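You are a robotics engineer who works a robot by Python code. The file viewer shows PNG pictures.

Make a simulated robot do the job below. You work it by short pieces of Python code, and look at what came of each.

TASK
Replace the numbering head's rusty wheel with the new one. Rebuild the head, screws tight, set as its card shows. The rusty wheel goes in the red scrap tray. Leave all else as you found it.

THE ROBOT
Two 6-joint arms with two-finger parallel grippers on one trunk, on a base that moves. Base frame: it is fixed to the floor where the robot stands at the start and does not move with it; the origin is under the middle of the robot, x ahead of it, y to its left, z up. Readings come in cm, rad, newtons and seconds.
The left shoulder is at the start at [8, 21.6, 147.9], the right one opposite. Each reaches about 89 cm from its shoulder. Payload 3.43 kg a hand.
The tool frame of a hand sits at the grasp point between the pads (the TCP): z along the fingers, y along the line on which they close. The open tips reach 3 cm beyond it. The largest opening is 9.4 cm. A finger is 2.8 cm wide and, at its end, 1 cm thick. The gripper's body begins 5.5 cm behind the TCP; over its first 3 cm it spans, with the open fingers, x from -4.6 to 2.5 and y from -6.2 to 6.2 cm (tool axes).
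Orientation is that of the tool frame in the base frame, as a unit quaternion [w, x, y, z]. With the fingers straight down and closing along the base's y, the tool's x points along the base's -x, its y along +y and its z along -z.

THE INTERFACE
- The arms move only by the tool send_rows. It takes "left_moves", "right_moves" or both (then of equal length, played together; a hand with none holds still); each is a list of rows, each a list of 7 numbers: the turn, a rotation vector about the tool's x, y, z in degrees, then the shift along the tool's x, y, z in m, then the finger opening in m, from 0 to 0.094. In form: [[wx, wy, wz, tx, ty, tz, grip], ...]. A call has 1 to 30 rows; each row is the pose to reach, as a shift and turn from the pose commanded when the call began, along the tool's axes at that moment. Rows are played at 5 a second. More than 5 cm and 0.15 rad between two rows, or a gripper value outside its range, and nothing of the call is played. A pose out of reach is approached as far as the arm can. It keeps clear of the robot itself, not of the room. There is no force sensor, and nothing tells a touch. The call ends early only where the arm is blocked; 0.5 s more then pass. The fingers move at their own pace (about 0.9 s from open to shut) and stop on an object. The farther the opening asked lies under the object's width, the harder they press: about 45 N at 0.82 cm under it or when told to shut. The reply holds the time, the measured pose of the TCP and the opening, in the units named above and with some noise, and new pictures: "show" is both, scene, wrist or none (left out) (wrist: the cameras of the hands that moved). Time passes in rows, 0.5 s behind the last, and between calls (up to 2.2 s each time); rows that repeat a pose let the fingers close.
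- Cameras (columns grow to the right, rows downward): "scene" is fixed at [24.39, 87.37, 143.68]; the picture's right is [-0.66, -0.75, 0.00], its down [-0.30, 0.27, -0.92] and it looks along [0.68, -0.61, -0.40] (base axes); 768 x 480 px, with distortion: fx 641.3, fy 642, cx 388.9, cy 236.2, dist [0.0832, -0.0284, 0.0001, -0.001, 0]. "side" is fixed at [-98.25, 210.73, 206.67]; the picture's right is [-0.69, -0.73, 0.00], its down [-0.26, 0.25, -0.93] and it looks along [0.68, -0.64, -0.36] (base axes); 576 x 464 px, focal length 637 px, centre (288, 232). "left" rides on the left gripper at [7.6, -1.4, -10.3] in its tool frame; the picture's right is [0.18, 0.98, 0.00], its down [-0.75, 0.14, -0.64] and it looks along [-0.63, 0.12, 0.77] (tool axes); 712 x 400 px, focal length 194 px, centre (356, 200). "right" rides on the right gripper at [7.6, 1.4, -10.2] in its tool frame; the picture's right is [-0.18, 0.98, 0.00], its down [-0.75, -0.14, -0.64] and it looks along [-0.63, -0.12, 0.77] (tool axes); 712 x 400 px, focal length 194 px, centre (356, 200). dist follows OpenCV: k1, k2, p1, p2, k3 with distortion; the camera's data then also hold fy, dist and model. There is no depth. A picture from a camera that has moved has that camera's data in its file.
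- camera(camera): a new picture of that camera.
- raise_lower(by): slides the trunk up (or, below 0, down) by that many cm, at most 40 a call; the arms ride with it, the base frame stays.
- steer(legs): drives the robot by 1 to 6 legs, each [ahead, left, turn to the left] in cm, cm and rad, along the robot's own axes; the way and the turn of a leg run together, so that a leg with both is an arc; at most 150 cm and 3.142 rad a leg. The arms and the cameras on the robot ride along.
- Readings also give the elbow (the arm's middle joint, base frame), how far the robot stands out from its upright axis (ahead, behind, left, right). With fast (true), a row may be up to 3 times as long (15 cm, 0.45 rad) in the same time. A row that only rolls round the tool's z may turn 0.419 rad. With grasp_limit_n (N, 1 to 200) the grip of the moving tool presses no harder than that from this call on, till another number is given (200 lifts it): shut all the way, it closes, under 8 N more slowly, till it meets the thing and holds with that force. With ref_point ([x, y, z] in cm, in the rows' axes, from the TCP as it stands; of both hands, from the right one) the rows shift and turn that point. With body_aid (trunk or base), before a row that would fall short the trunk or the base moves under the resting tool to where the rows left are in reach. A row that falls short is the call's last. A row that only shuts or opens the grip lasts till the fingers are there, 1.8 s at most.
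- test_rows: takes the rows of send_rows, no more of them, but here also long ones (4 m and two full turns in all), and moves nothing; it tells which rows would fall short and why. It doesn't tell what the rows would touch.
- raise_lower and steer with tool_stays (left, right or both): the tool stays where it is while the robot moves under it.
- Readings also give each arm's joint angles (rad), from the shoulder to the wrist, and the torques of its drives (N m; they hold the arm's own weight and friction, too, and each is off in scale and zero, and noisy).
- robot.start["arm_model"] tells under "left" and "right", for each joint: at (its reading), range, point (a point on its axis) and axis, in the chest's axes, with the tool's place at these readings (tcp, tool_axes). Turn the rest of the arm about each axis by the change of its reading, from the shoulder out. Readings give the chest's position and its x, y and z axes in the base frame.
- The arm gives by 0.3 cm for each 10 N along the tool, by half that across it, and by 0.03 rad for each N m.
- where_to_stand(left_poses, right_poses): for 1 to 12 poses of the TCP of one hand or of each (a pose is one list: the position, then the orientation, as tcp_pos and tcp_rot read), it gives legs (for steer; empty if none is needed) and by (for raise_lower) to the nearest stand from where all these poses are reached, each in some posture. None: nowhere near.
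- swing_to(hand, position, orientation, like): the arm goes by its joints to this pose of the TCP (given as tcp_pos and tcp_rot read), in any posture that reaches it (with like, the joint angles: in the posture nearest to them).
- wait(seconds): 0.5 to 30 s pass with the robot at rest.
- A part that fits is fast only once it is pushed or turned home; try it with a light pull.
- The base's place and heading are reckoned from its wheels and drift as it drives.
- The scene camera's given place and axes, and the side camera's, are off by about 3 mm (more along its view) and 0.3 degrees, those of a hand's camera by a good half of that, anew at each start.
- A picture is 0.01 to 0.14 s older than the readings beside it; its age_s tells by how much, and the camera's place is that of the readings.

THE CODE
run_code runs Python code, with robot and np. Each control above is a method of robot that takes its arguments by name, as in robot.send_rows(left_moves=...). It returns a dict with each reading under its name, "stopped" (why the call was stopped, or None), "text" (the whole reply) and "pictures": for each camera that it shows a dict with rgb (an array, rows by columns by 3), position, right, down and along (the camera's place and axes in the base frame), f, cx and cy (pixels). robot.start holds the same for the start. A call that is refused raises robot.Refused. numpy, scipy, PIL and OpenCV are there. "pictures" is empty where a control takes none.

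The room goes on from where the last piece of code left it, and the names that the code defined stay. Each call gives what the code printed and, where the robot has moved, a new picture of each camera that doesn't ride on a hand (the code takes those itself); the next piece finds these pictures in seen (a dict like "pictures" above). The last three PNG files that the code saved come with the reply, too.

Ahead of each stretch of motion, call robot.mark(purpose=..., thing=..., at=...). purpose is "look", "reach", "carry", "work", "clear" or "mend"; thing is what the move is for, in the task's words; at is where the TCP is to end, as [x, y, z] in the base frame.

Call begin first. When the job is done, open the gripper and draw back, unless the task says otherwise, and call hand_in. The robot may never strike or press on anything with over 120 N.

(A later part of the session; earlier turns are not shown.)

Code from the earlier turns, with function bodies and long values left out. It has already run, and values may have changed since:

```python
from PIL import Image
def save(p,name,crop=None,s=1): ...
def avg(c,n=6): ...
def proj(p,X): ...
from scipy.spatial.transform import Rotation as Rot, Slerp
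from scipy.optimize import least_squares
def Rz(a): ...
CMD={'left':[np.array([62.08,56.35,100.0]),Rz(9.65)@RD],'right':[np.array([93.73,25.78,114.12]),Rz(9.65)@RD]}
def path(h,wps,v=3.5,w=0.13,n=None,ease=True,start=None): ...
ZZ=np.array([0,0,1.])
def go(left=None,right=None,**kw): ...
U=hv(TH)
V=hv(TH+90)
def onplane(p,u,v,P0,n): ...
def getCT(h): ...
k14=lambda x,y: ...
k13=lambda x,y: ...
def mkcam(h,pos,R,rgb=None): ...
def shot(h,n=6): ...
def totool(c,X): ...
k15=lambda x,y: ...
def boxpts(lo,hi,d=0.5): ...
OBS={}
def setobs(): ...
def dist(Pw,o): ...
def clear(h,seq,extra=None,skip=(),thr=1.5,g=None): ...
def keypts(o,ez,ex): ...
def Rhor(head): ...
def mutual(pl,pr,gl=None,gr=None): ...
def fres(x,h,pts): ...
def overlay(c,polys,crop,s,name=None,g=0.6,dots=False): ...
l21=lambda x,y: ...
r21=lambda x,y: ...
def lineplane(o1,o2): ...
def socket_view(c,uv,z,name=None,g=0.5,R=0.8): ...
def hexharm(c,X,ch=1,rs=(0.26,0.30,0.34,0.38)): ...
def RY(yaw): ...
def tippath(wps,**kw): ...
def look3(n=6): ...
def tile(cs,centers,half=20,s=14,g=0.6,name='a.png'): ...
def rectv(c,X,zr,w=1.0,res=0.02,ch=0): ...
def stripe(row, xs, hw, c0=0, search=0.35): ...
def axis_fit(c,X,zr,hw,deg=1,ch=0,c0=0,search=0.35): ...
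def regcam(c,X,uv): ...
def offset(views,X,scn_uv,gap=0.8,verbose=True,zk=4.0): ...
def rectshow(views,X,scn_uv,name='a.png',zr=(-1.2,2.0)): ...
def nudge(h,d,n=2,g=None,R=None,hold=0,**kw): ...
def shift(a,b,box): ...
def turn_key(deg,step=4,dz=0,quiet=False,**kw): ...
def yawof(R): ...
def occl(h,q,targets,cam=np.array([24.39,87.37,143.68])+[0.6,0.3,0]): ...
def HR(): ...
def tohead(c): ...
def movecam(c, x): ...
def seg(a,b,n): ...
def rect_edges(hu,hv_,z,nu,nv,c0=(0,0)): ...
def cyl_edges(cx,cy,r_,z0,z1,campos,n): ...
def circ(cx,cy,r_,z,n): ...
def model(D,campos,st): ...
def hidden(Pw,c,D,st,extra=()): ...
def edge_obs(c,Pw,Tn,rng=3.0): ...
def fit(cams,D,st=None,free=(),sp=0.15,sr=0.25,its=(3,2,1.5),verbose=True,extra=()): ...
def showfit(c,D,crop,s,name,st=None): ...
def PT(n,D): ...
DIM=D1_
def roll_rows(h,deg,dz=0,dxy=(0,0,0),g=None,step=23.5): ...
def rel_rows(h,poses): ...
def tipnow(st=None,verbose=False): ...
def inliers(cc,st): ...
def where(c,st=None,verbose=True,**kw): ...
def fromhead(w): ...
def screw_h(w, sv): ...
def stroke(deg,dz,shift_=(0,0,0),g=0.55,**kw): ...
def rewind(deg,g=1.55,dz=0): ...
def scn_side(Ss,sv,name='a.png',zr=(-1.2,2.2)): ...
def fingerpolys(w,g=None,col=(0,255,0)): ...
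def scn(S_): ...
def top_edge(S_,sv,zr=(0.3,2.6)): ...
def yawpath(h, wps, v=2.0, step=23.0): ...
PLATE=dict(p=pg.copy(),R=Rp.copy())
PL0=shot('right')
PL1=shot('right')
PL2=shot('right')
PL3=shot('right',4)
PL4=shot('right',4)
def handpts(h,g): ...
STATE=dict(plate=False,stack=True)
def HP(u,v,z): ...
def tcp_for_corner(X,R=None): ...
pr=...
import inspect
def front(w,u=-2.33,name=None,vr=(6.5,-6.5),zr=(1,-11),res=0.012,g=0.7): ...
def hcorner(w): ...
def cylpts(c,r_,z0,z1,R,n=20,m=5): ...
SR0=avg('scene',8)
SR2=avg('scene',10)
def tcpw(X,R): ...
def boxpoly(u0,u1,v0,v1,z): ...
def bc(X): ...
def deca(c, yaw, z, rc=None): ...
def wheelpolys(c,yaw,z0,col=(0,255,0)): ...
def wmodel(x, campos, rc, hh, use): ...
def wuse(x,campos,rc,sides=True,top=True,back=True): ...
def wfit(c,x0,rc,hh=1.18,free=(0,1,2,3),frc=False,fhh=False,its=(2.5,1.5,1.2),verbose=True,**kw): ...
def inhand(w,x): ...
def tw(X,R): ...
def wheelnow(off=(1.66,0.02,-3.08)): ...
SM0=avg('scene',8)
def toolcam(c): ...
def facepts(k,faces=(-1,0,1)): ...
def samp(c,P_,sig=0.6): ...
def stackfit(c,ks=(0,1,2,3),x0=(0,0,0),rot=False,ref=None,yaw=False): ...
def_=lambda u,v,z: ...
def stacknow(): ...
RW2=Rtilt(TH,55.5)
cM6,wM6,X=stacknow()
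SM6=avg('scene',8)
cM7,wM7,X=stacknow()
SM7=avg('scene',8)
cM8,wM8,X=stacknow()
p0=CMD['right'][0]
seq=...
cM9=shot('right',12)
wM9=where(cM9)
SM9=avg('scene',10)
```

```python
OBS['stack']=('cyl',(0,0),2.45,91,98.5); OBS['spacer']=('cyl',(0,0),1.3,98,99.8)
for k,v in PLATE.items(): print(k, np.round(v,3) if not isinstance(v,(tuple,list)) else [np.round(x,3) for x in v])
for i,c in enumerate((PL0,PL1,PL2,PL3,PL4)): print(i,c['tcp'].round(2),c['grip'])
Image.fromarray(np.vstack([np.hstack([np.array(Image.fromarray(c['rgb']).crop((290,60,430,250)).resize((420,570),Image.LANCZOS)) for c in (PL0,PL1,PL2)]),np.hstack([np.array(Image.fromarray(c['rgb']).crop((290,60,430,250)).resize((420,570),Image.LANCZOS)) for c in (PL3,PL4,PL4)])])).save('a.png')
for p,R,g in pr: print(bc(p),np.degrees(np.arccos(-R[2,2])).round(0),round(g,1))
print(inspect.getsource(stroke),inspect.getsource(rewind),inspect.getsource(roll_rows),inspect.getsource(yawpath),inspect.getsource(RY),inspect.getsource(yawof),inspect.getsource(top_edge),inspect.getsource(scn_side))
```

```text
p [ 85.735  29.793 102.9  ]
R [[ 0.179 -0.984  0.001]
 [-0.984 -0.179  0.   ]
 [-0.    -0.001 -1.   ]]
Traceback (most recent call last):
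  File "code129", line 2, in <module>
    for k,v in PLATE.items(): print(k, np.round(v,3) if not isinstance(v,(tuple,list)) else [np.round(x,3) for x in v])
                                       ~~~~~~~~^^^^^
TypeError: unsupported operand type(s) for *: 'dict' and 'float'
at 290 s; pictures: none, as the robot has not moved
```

```python
for k,v in PLATE.items(): print(k, list(v.keys()) if isinstance(v,dict) else v)
for i,c in enumerate((PL0,PL1,PL2,PL3,PL4)): print(i,c['tcp'].round(2),c['grip'])
Image.fromarray(np.vstack([np.hstack([np.array(Image.fromarray(c['rgb']).crop((290,60,430,250)).resize((420,570),Image.LANCZOS)) for c in (PL0,PL1,PL2)]),np.hstack([np.array(Image.fromarray(c['rgb']).crop((290,60,430,250)).resize((420,570),Image.LANCZOS)) for c in (PL3,PL4,PL4)])])).save('a.png')
for p,R,g in pr: print(bc(p),np.degrees(np.arccos(-R[2,2])).round(0),round(g,1))
```

```text
p [ 85.73527553  29.79265505 102.9       ]
R [[ 1.78842144e-01 -9.83877426e-01  8.35739975e-04]
 [-9.83877780e-01 -1.78842052e-01  1.83718336e-04]
 [-3.12908719e-05 -8.55122572e-04 -9.99999634e-01]]
w ['position', 'right', 'down', 'along', 'f', 'cx', 'cy', 'rgb', 'tcp', 'R', 'hand', 'stated', 'grip', 'n']
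set [90.9563327  10.42798201 92.9       ]
0 [ 85.63  30.02 102.99] 2.79
1 [ 85.64  29.86 103.82] 2.79
2 [90.97 10.54 93.16] 2.79
3 [91.   10.54 93.14] 2.79
4 [90.91 10.55 93.07] 3.75
[  1.54 -20.08  93.49] 0.0 3.9
[  1.54 -20.08  94.78] 0.0 4.0
[  1.54 -20.08  95.95] 0.0 4.2
[  1.04 -19.82  96.77] 4.0 4.4
[ -0.12 -19.2   97.51] 8.0 4.5
[ -1.66 -18.32  98.13] 12.0 4.7
[ -3.28 -17.31  98.57] 15.0 4.8
[ -4.67 -16.29  98.79] 19.0 5.0
[ -5.75 -15.27  98.78] 23.0 5.1
[ -6.89 -14.03  98.71] 27.0 5.2
[ -7.99 -12.59  98.57] 31.0 5.3
[ -8.91 -10.97  98.38] 35.0 5.4
[-9.48 -9.24 98.14] 39.0 5.5
[-9.56 -7.42 97.87] 43.0 5.6
[-9.01 -5.09 97.4 ] 47.0 5.6
[-7.96 -2.14 96.57] 51.0 5.6
[-7.   -0.38 95.86] 54.0 5.6
[-6.3   0.   95.53] 55.0 5.6
at 290 s; pictures: a.png
```

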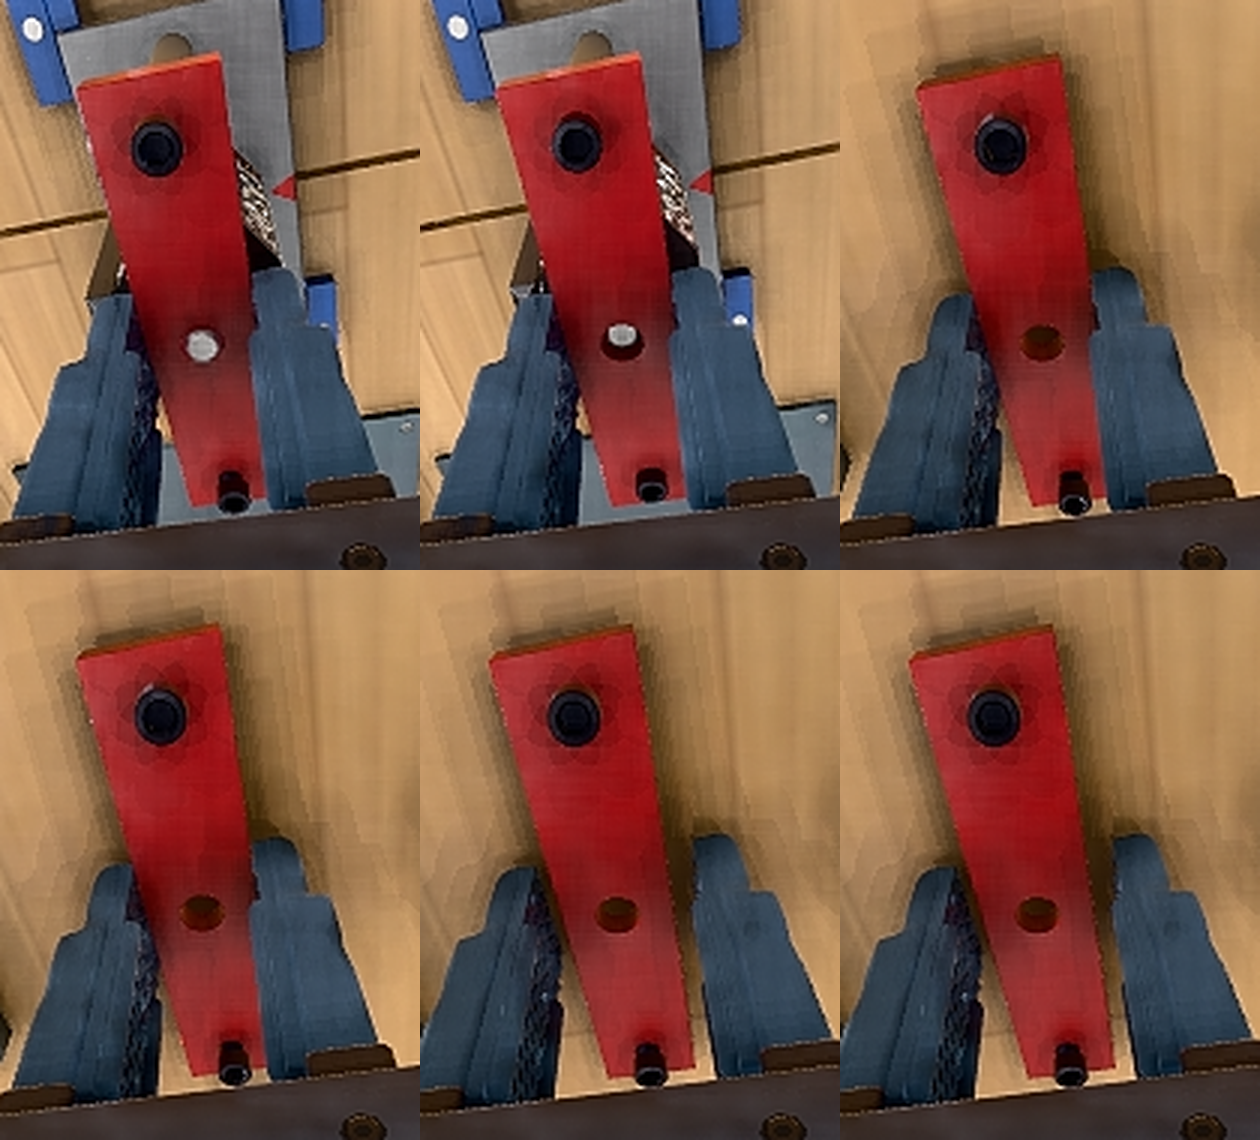

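```python
ps=PLATE['set'].copy(); ps[2]=93.06; RP=PLATE['R']
wps=[(pr[13][0]+0.6*ZZ,pr[13][1],5.2),(pr[8][0]+0.3*ZZ,pr[8][1],4.7),(pr[4][0],pr[4][1],4.2),(ps+2.3*ZZ,RP,4.0,2.0),(ps,RP,3.8,1.1)]
pP=path('right',wps,v=3.0,w=0.125); print(len(pP)); clear('right',pP)
robot.mark(purpose="reach",thing="top plate",at=[float(x) for x in ps])
r=go(right=pP)
cP0=shot('right',10)
def platefit(c,ref=PL0,x0=(0,0,0,0)):
    # plate pose in the tool frame against the seated reference: x, y, z shift and turn about tool z
    P_=np.concatenate([np.stack(np.meshgrid(np.arange(-6.0,6.3,0.05),np.r_[np.arange(-1.3,1.31,0.05)],[0.0],indexing='ij'),-1).reshape(-1,3)])
    return P_
print(shift(PL3,cP0,(310,72,368,96)),shift(PL3,cP0,(346,165,368,183)))
save(cP0,'a.png',crop=(290,60,430,250),s=5)
```

```text
19
clearance right {('fing', 'bench'): (0.01, 18), ('fing', 'plateB'): (0.44, 18)}
right t 294.2 pos [91.06 10.54 93.21] err [0.1  0.11 0.15] rot err [-0.2  0.2  0.4] grip 3.81 
   q [0.258, 0.442, 0.0, 1.079, -0.003, -1.52, -1.817] tau [0.7, 15.97, -0.23, 5.57, -0.2, 0.35, 0.08] chest z 150.18
(array([-0.46, -1.69], dtype=float32), 0.99) (array([-0.68, -1.16], dtype=float32), 0.97)
at 294 s; pictures: scene, side, a.png
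```

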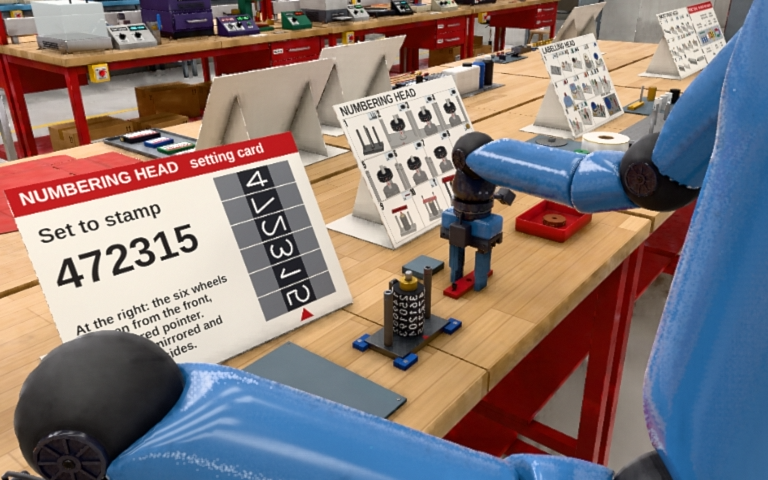

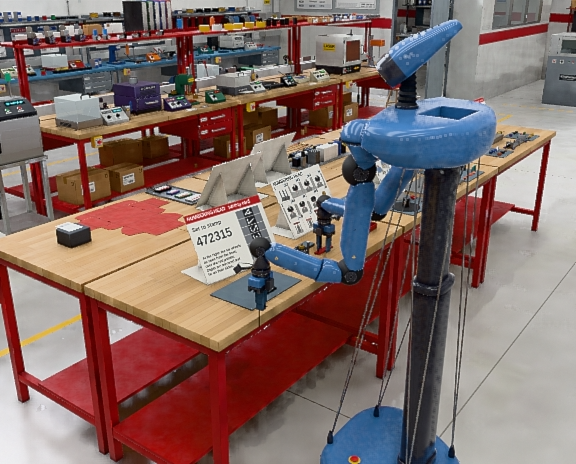

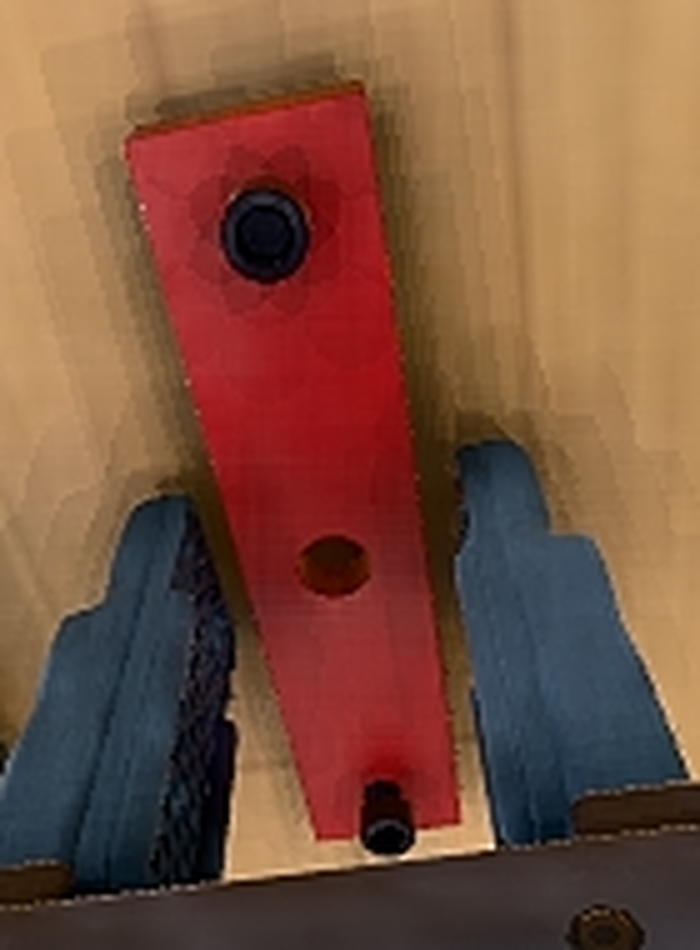

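```python
p0=CMD['right'][0]
r=go(right=[(p0,RP,g) for g in (3.3,2.9,2.5,1.9,1.9)])
OBS.pop('plateB')
PLOAD=np.concatenate([boxpts(np.array([-6.03,-1.39,2.2]),np.array([6.03,1.39,3.1]),0.3)]+[boxpts(np.array([s*4.93-0.3,-0.3,3.1]),np.array([s*4.93+0.3,0.3,3.8]),0.2) for s in (1,-1)])
pp=PLATE['p']
wps=[(p0+1.5*ZZ,None,None,0.9),(p0+9.5*ZZ+2*V-0.2*U,None,None,3.0),(pp+3.2*ZZ-11*V+0.6*U,None,None,3.0),(pp+3.0*ZZ-1.0*V,None,None,3.0),(pp+1.55*ZZ,None,None,0.9)]
pP=path('right',wps); print(len(pP)); clear('right',pP[1:],extra=PLOAD,g=2.8)
robot.mark(purpose="carry",thing="top plate",at=[float(x) for x in pp])
r=go(right=pP)
cP1=shot('right',12); SP1=avg('scene',10)
print(shift(PL1,cP1,(312,80,366,100)),shift(PL1,cP1,(330,140,372,160)))
save(cP1,'a.png',crop=(270,30,440,250),s=5); save(SP1,'b.png',crop=(360,235,460,330),s=10)
```

```text
right t 295.5 pos [91.04 10.52 93.22] err [0.08 0.09 0.16] rot err [ 0.1 -0.2  0.4] grip 2.75 
   q [0.26, 0.436, 0.0, 1.087, 0.003, -1.518, -1.82] tau [0.02, 14.39, -0.57, 4.9, 0.0, 0.0, -0.01] chest z 150.18
14
clearance right {('fing', 'bench'): (0.86, 0), ('fing', 'shaft'): (0.89, 12), ('load', 'bench'): (0.06, 0), ('load', 'postL'): (0.75, 12), ('load', 'postR'): (0.75, 12), ('load', 'shaft'): (0.15, 12)}
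right t 298.6 pos [ 85.48  29.74 104.51] err [-0.26 -0.05  0.06] rot err [ 0.2 -0.1  0.4] grip 2.75 
   q [-0.147, 0.363, 0.0, 1.559, 0.002, -1.916, -1.414] tau [0.49, 15.08, -0.13, 6.27, -0.16, 0.19, -0.04] chest z 150.16
(array([-0.37, -0.92], dtype=float32), 0.98) (array([-0.12, -1.14], dtype=float32), 0.81)
at 299 s; pictures: scene, side, a.png, b.png
```

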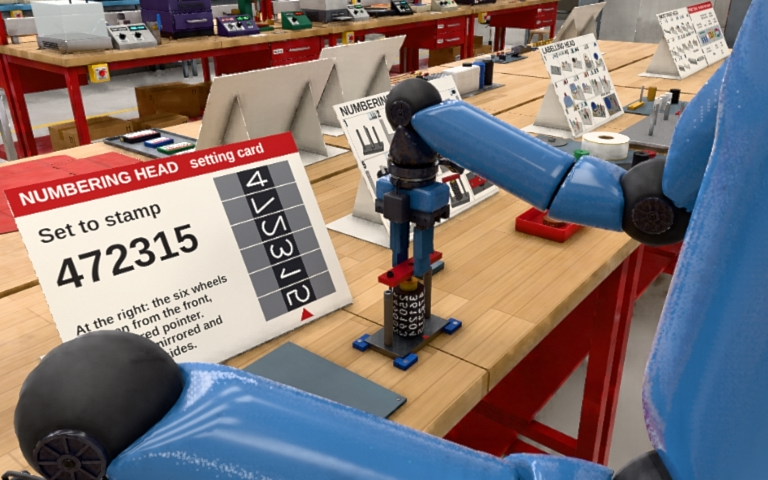

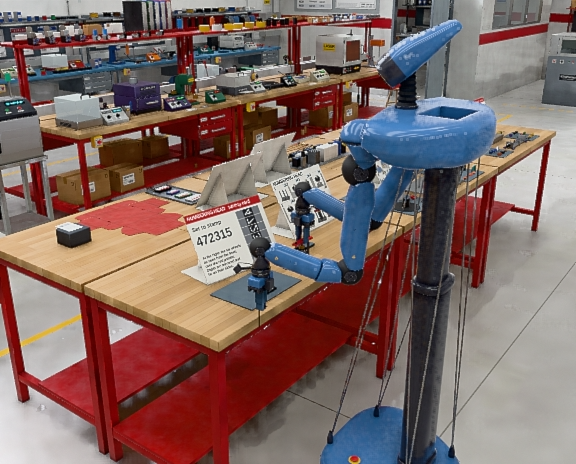

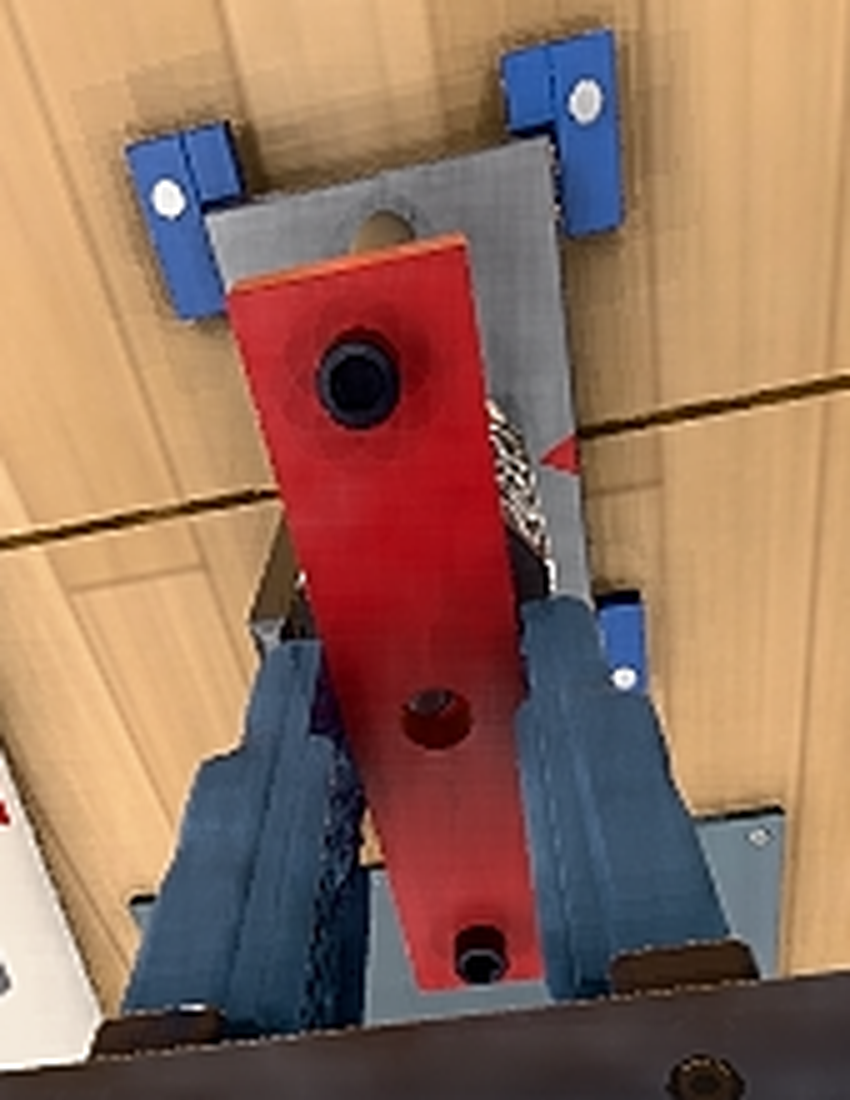

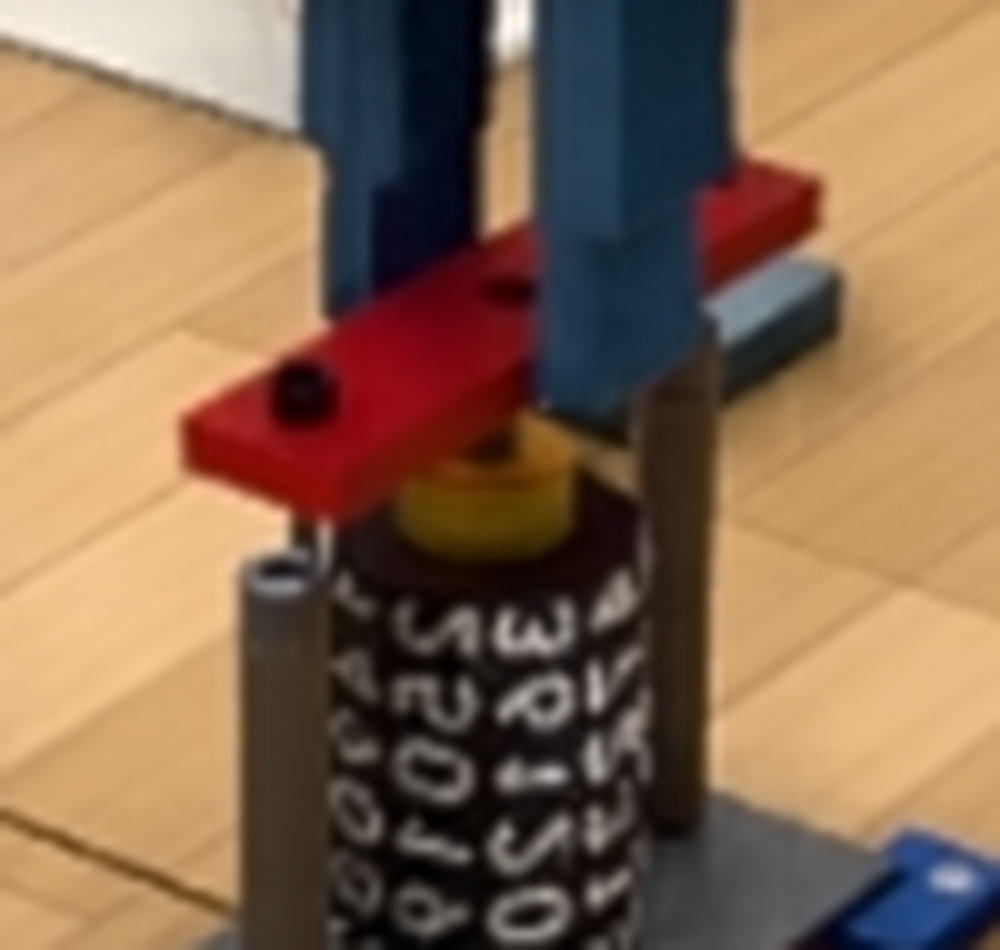

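```python
def platepose(w,x0):
    x=np.array(x0,float)  # u,v,ztop,yaw,pitch(about u)
    E=rect_edges(DIM['PW'],DIM['PL'],0,10,34)+[circ(0,0,0.55,0,16)]
    P0=np.concatenate([e[0] for e in E]); T0=np.concatenate([e[1] for e in E])
    def tf(x): Rr=Rz(x[3])@Rot.from_euler('x',x[4],degrees=True).as_matrix(); return P0@Rr.T+x[:3],T0@Rr.T
    keep=~((np.abs(P0[:,0])>1.3)&(P0[:,1]>-2.0)&(P0[:,1]<4.6))&~((P0[:,1]>5.9)&(np.abs(P0[:,0])<0.9))
    for rng in (3,1.5,1.2):
        q,nr,good=edge_obs(w,*tf(x),rng); good&=keep
        def f(z):
            e=((proj(w,tf(z)[0])-q)*nr).sum(1)[good]; return np.r_[np.sign(e)*np.sqrt(2*np.log1p((e/0.35)**2))*0.35,z[4]/0.5]
        s=least_squares(f,x); x=s.x
    return x,good.sum(),np.std(s.fun)
def platenow(c):
    c=dict(c); c['load']=lambda Qt: np.all((Qt>[-6.4,-1.75,1.9])&(Qt<[6.4,1.75,3.3]),-1)
    w=where(c,dict(plate=False,stack=True),verbose=False); X=w['tcp']+w['R']@np.array([0,0,2.2])
    x,n,rms=platepose(w,[*X,0,0]); print('n',int(w['n']),n,'rms %.2f'%rms,'plate u v z yaw pitch',x.round(3),'tcp',w['tcp'].round(3),'hand tilt',np.degrees(w['R'][:2,2]).round(2)); return w,x
w0,x0=platenow(PL0); w1,x1=platenow(PL1); wP1,xP1=platenow(cP1)
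showfit(wP1,DIM,(270,30,440,250),5,'a.png',st=dict(plate=False,stack=True))
```

```text
n 23 44 rms 0.43 plate u v z yaw pitch [-0.042 -0.069  0.28  -0.765 -0.156] tcp [-1.200e-02  1.000e-03  2.579e+00] hand tilt [0.02 0.16]
n 26 50 rms 0.27 plate u v z yaw pitch [-0.047 -0.132  1.05  -0.623 -0.196] tcp [-0.021 -0.062  3.329] hand tilt [-0.05  0.26]
n 25 51 rms 0.24 plate u v z yaw pitch [-0.252 -0.361  1.79  -0.526 -0.215] tcp [-0.235 -0.249  4.101] hand tilt [0.17 0.14]
at 299 s; pictures: a.png
```

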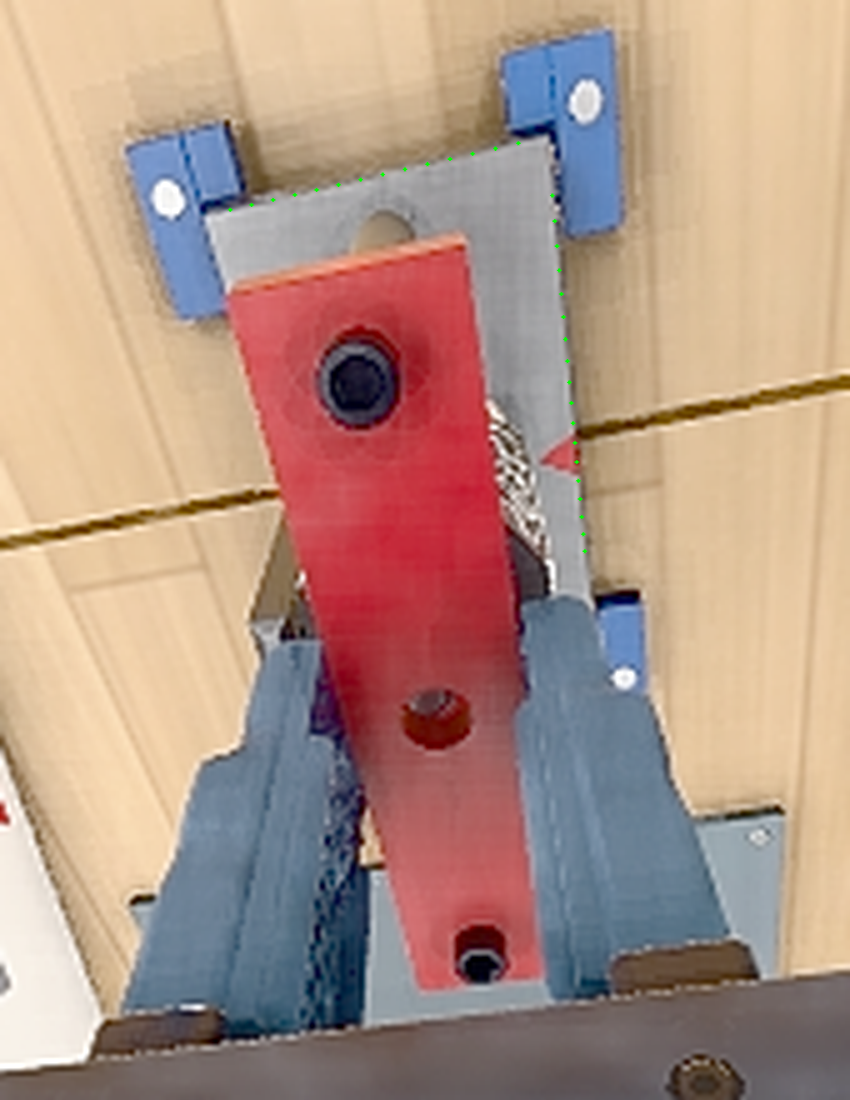

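```python
r=nudge('right',HR()@np.array([0.2,0.27,-0.15]),n=2)
cP2=shot('right',12); SP2=avg('scene',10); wP2,xP2=platenow(cP2); print((xP2-x0).round(3))
save(cP2,'a.png',crop=(300,60,420,250),s=5); save(SP2,'b.png',crop=(360,235,460,330),s=10)
```

```text
right t 299.5 pos [ 85.81  30.13 104.42] err [-0.07  0.03  0.12] rot err [ 0.2 -0.1  0.4] grip 2.75 
   q [-0.15, 0.37, 0.0, 1.543, 0.002, -1.908, -1.408] tau [0.35, 15.53, -0.56, 6.05, -0.12, 0.32, 0.01] chest z 150.16
n 26 51 rms 0.24 plate u v z yaw pitch [ 0.026 -0.117  1.61  -0.54  -0.164] tcp [ 0.037 -0.006  3.931] hand tilt [0.18 0.15]
[ 0.068 -0.048  1.33   0.225 -0.008]
at 299 s; pictures: scene, side, a.png, b.png
```

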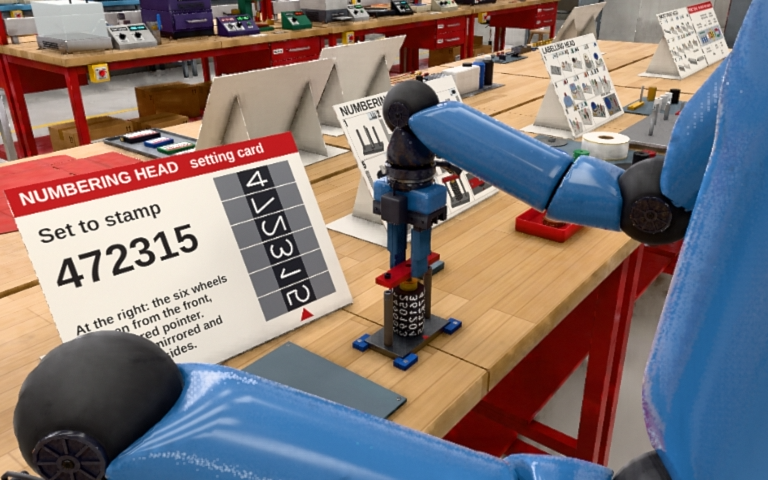

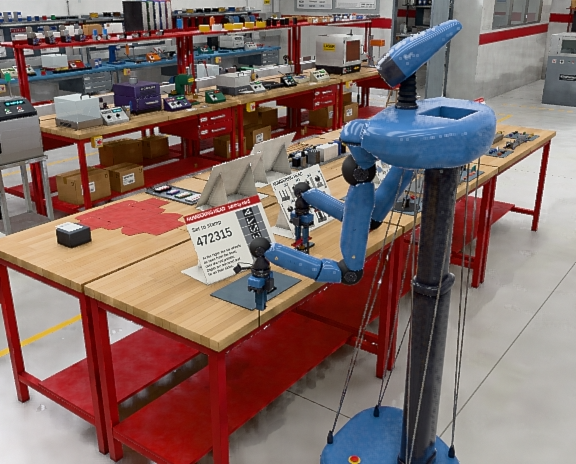

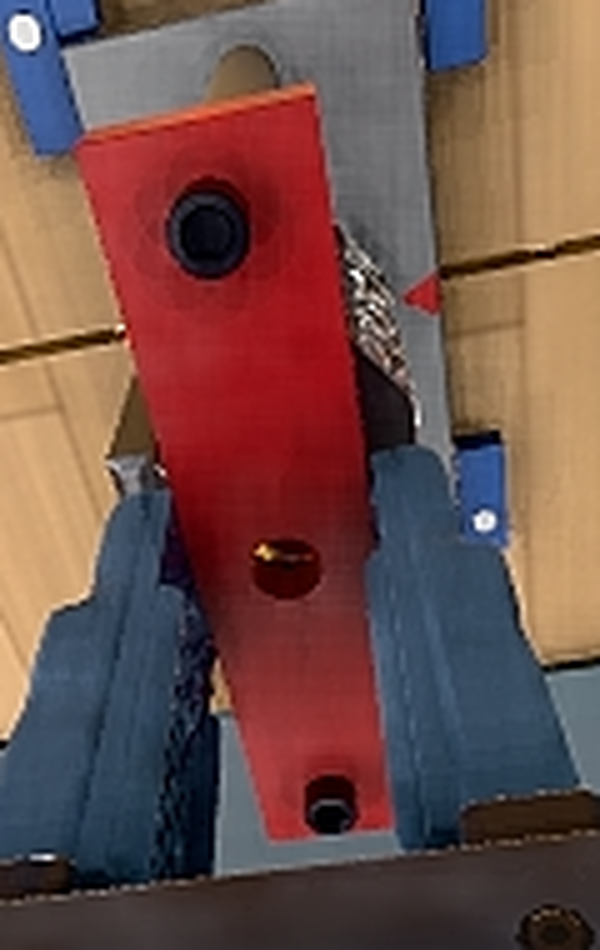

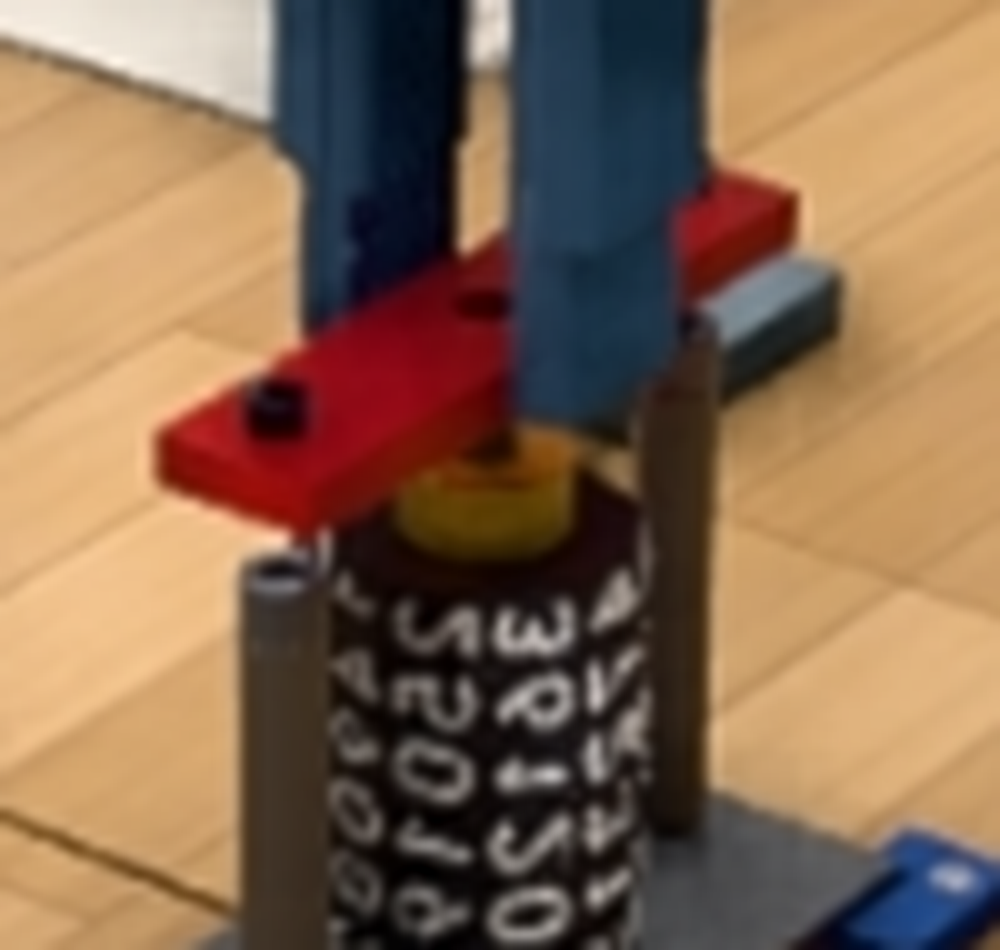

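```python
RP2=Rz(0.2)@RP
r=nudge('right',HR()@np.array([-0.06,0.03,-0.6]),n=4,R=RP2)
cP3=shot('right',12); SP3=avg('scene',10); wP3,xP3=platenow(cP3); print((xP3-x0).round(3))
Image.fromarray(np.hstack([np.array(Image.fromarray(c['rgb']).crop((300,60,420,250)).resize((600,950),Image.LANCZOS)) for c in (cP3,PL1)])).save('a.png'); save(SP3,'b.png',crop=(360,235,460,330),s=10)
```

```text
right t 300.3 pos [ 85.74  30.11 104.11] err [-0.08 -0.    0.41] rot err [ 0.2 -0.1  0.2] grip 2.75 
   q [-0.152, 0.37, 0.0, 1.534, 0.002, -1.899, -1.408] tau [-0.3, 13.72, -0.7, 4.63, -0.24, 0.69, -0.04] chest z 150.19
n 25 52 rms 0.27 plate u v z yaw pitch [ 0.012 -0.056  1.33  -0.532 -0.218] tcp [0.029 0.06  3.637] hand tilt [0.18 0.14]
[ 0.053  0.013  1.05   0.233 -0.062]
at 300 s; pictures: scene, side, a.png, b.png
```

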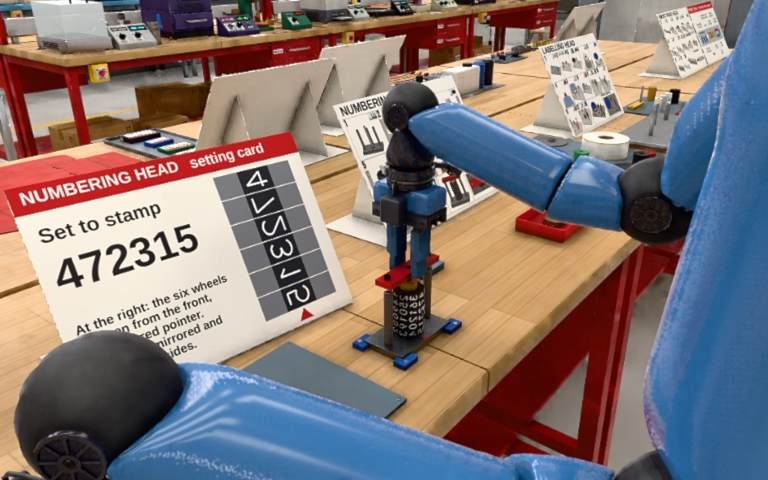

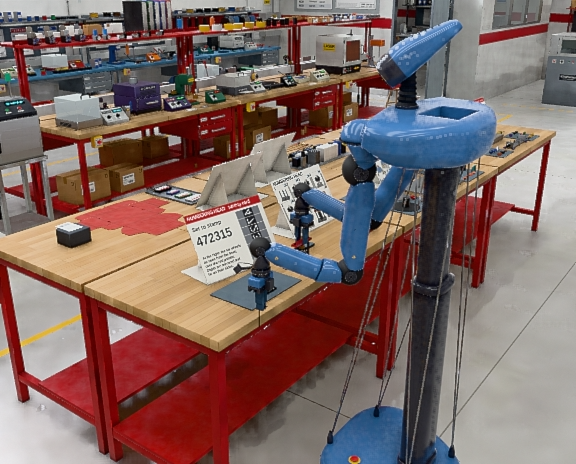

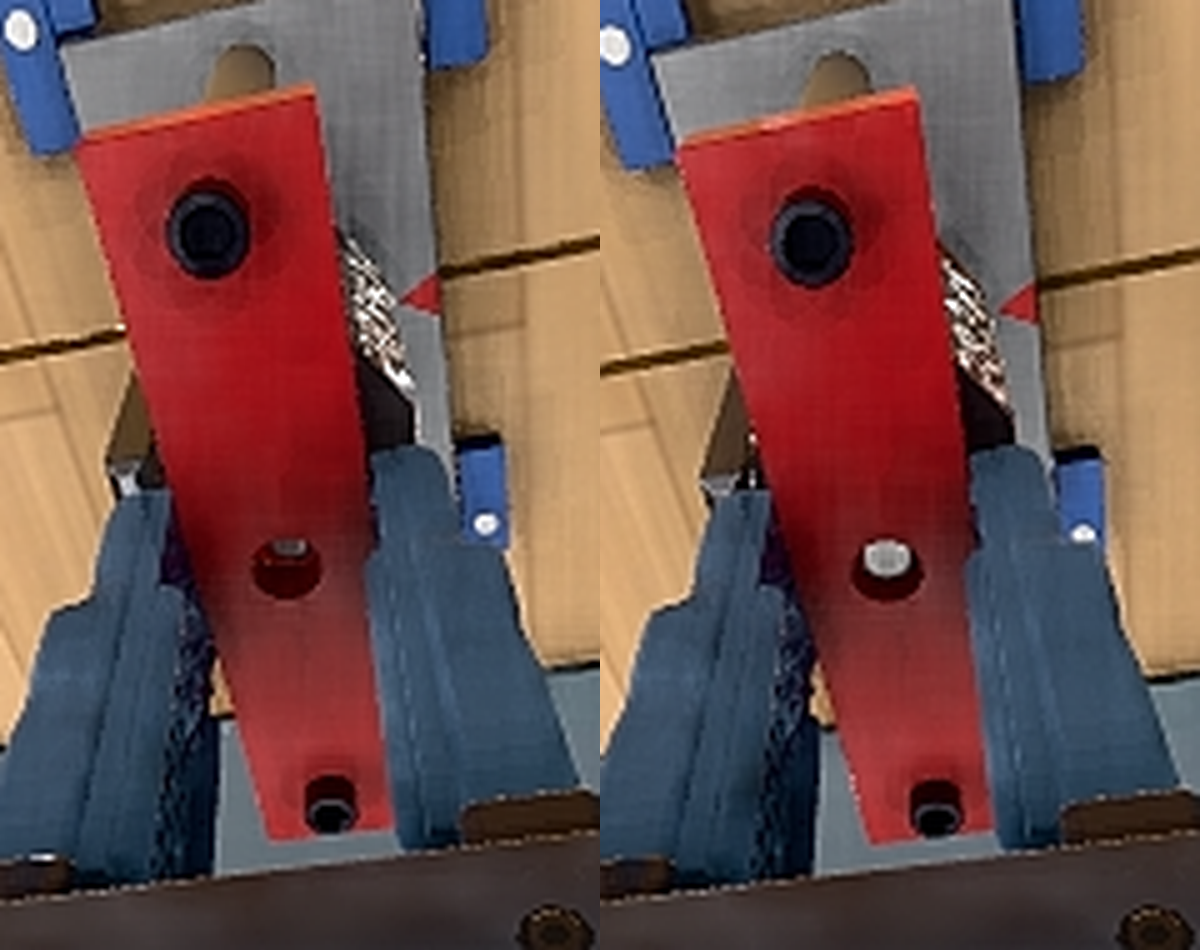

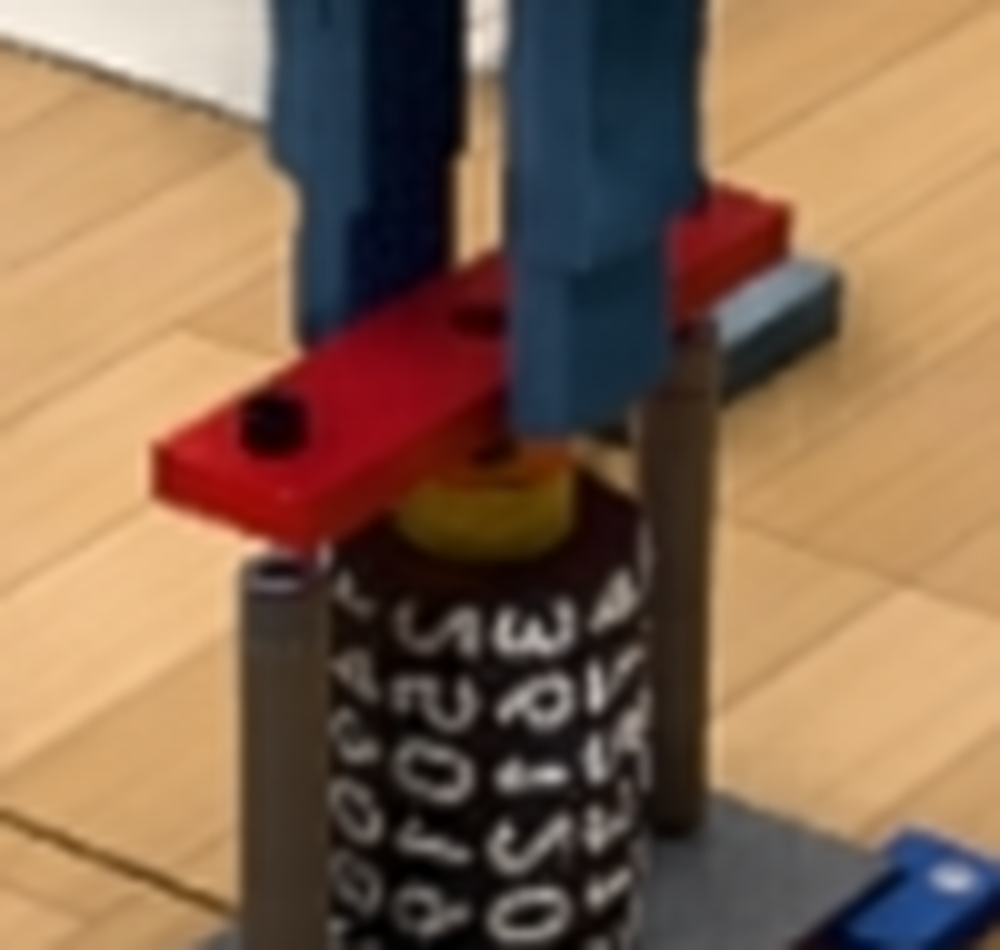

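```python
r=nudge('right',HR()@np.array([-0.1,-0.06,0.05]),n=2,hold=1)
cP4=shot('right',12); SP4=avg('scene',10); wP4,xP4=platenow(cP4); print((xP4-x0).round(3))
Image.fromarray(np.hstack([np.array(Image.fromarray(c['rgb']).crop((300,60,420,250)).resize((600,950),Image.LANCZOS)) for c in (cP4,PL1)])).save('a.png'); save(SP4,'b.png',crop=(360,235,460,330),s=10)
```

```text
right t 301.2 pos [ 85.68  30.14 103.82] err [-0.05  0.1   0.07] rot err [ 0.  -0.1  0.2] grip 2.75 
   q [-0.154, 0.367, 0.0, 1.534, 0.0, -1.895, -1.407] tau [-1.59, 14.7, -0.15, 6.89, 0.32, 0.15, -0.03] chest z 150.02
n 26 51 rms 0.38 plate u v z yaw pitch [-0.044 -0.061  1.101 -0.493 -0.291] tcp [-0.027  0.059  3.412] hand tilt [0.16 0.  ]
[-0.003  0.008  0.821  0.272 -0.135]
at 301 s; pictures: scene, side, a.png, b.png
```

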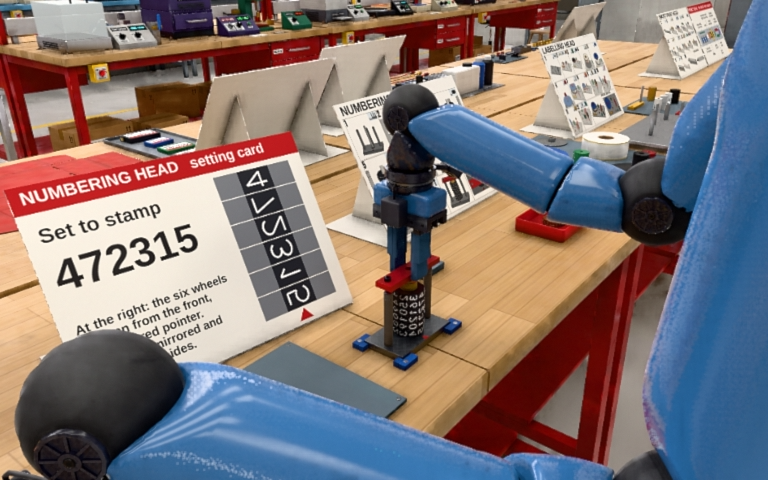

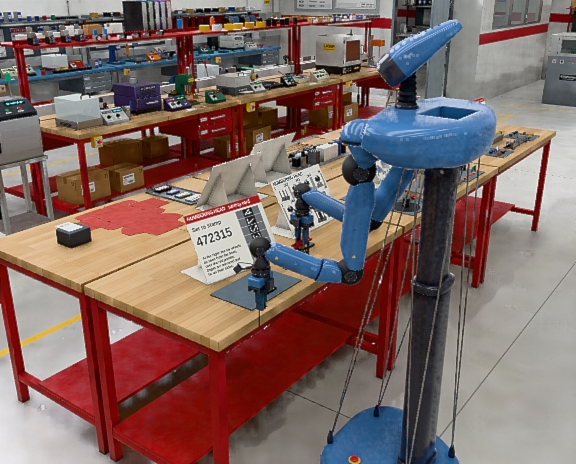

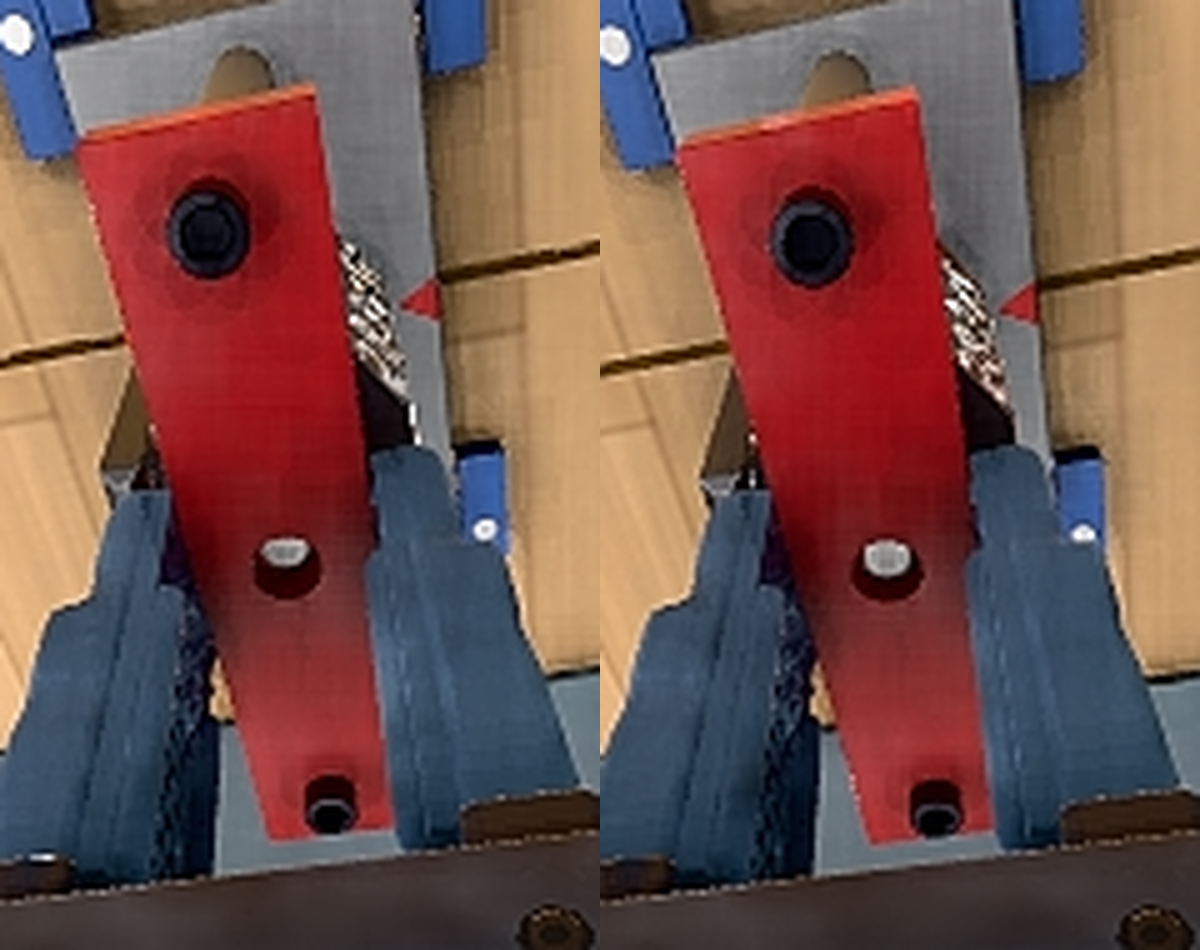

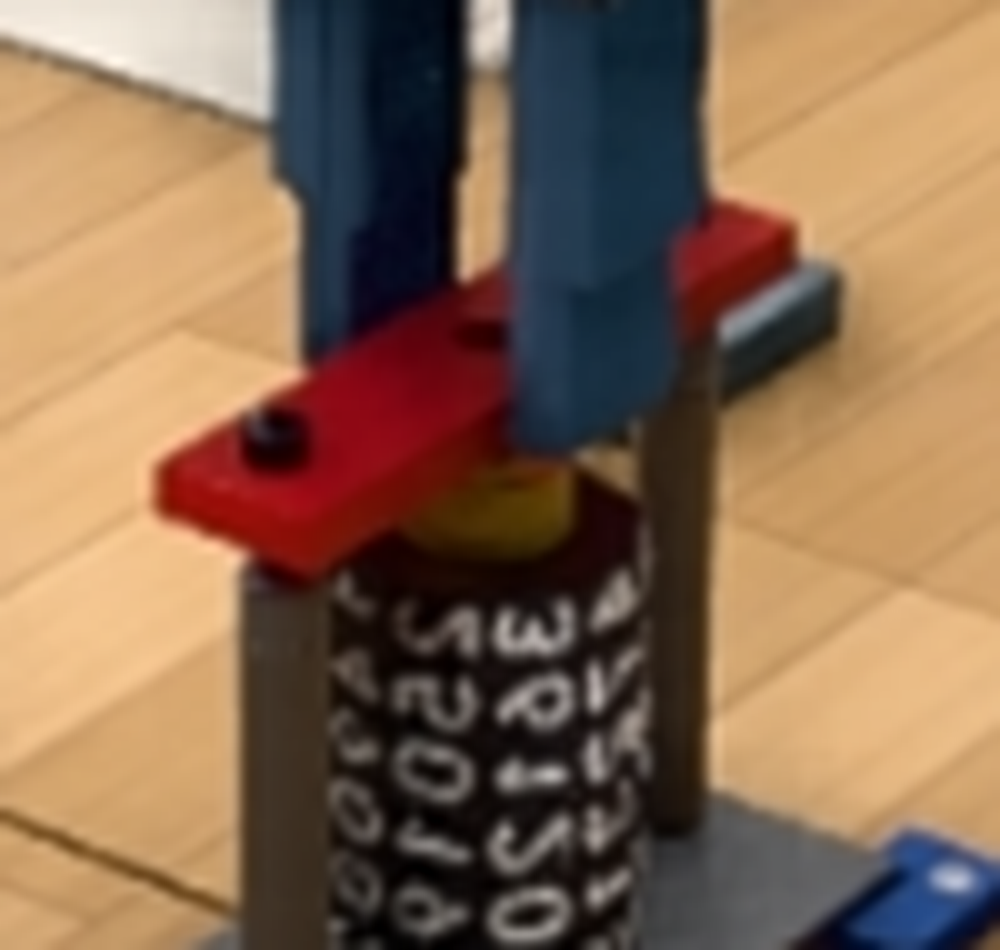

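```python
def scnreg(S_,st=None):
    c=scn(S_); st=st or dict(plate=False,stack=True); x=np.zeros(3)
    E=rect_edges(DIM['BW'],DIM['BL'],-DIM['HB'],14,24)
    for s in (1,-1): E+=cyl_edges(0,s*DIM['SV'],DIM['PR'],-DIM['HB'],-2.6,c['position'],24)
    P0=np.concatenate([e[0] for e in E]); T0=np.concatenate([e[1] for e in E]); vis=~hidden(P0,c,DIM,dict(plate=True,stack=True))
    tf=lambda x:(P0@Rz(x[2]).T+[x[0],x[1],0],T0@Rz(x[2]).T)
    for rng in (1.5,1.2):
        q,nr,good=edge_obs(c,*tf(x),rng); good&=vis
        def f(z):
            e=((proj(c,tf(z)[0])-q)*nr).sum(1)[good]; return np.sign(e)*np.sqrt(2*np.log1p((e/0.25)**2))*0.25
        s=least_squares(f,x); x=s.x
    return x,good.sum(),np.std(s.fun)
def scnplate(S_,z0):
    c=scn(S_); x=np.array([0,0,z0,0.])
    E=rect_edges(DIM['PW'],DIM['PL'],0,10,34)+rect_edges(DIM['PW'],DIM['PL'],-DIM['PT'],10,34)
    P0=np.concatenate([e[0] for e in E]); T0=np.concatenate([e[1] for e in E])
    top=P0[:,2]>-0.1; keep=(top&((P0[:,0]>1.3)|(P0[:,1]<-5.9)))|(~top&((P0[:,0]<-1.3)|(P0[:,1]>5.9)))
    keep&=~((np.abs(P0[:,1])<5.9)&(P0[:,1]>-4.2)&(P0[:,1]<2.0))
    ve=np.array([[a*DIM['PW'],b*DIM['PL'],z] for a,b in ((1,1),(-1,-1)) for z in (-0.25,-0.45,-0.65)]); P0=np.r_[P0[keep],ve]; T0=np.r_[T0[keep],np.tile(ZZ,(6,1))]
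    tf=lambda x:(P0@Rz(x[3]).T+x[:3],T0@Rz(x[3]).T)
    for rng in (2,1.2):
        q,nr,good=edge_obs(c,*tf(x),rng)
        def f(z):
            e=((proj(c,tf(z)[0])-q)*nr).sum(1)[good]; return np.sign(e)*np.sqrt(2*np.log1p((e/0.25)**2))*0.25
        s=least_squares(f,x); x=s.x
    return x,good.sum(),np.std(s.fun)
olds=[k for k,v in globals().items() if isinstance(v,dict) and 'rgb' in v and getattr(v['rgb'],'shape',(0,))[0]==480]; print(olds)
for nm,S_ in (('SR0',SR0),('SR2',SR2),('SM0',SM0),('SM9',SM9),('SP2',SP2),('SP4',SP4)): print(nm,[np.round(a,3) for a in scnreg(S_)])
for nm,S_,z in (('SP1',SP1,1.5),('SP2',SP2,1.33),('SP3',SP3,1.05),('SP4',SP4,0.82)): print(nm,[np.round(a,3) for a in scnplate(S_,z)])
```

```text
['S1', 'S2', 'S3', 'S4', 'SCN', 'S5', 'Sb', 'Sc', 'Sd', 'S_', 'S6', 'S7', 'S8', 'S9', 'S10', 'S11', 'S12', 'S13', 'S14', 'S15', 'S', 'SS3', 'SS4', 'SR0', 'SR2', 'ST', 'SN0', 'SN2', 'SM0', 'SM3', 'SM6', 'SM7', 'SM9', 'SP1', 'SP2', 'SP3', 'SP4']
SR0 [array([ 0.017,  0.016, -0.255]), np.int64(101), np.float64(0.217)]
SR2 [array([ 0.036,  0.031, -0.171]), np.int64(121), np.float64(0.182)]
SM0 [array([0.064, 0.044, 0.196]), np.int64(109), np.float64(0.204)]
SM9 [array([0.055, 0.062, 0.185]), np.int64(96), np.float64(0.232)]
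SP2 [array([0.058, 0.055, 0.146]), np.int64(108), np.float64(0.219)]
SP4 [array([0.058, 0.055, 0.165]), np.int64(107), np.float64(0.204)]
SP1 [array([ 0.302, -0.872,  1.117, -0.342]), np.int64(44), np.float64(0.196)]
SP2 [array([ 0.379, -0.365,  1.066, -0.192]), np.int64(45), np.float64(0.208)]
SP3 [array([ 0.571, -0.527,  0.707, -0.043]), np.int64(44), np.float64(0.214)]
SP4 [array([ 0.35 , -0.344,  0.562, -0.257]), np.int64(43), np.float64(0.198)]
at 301 s; pictures: none, as the robot has not moved
```

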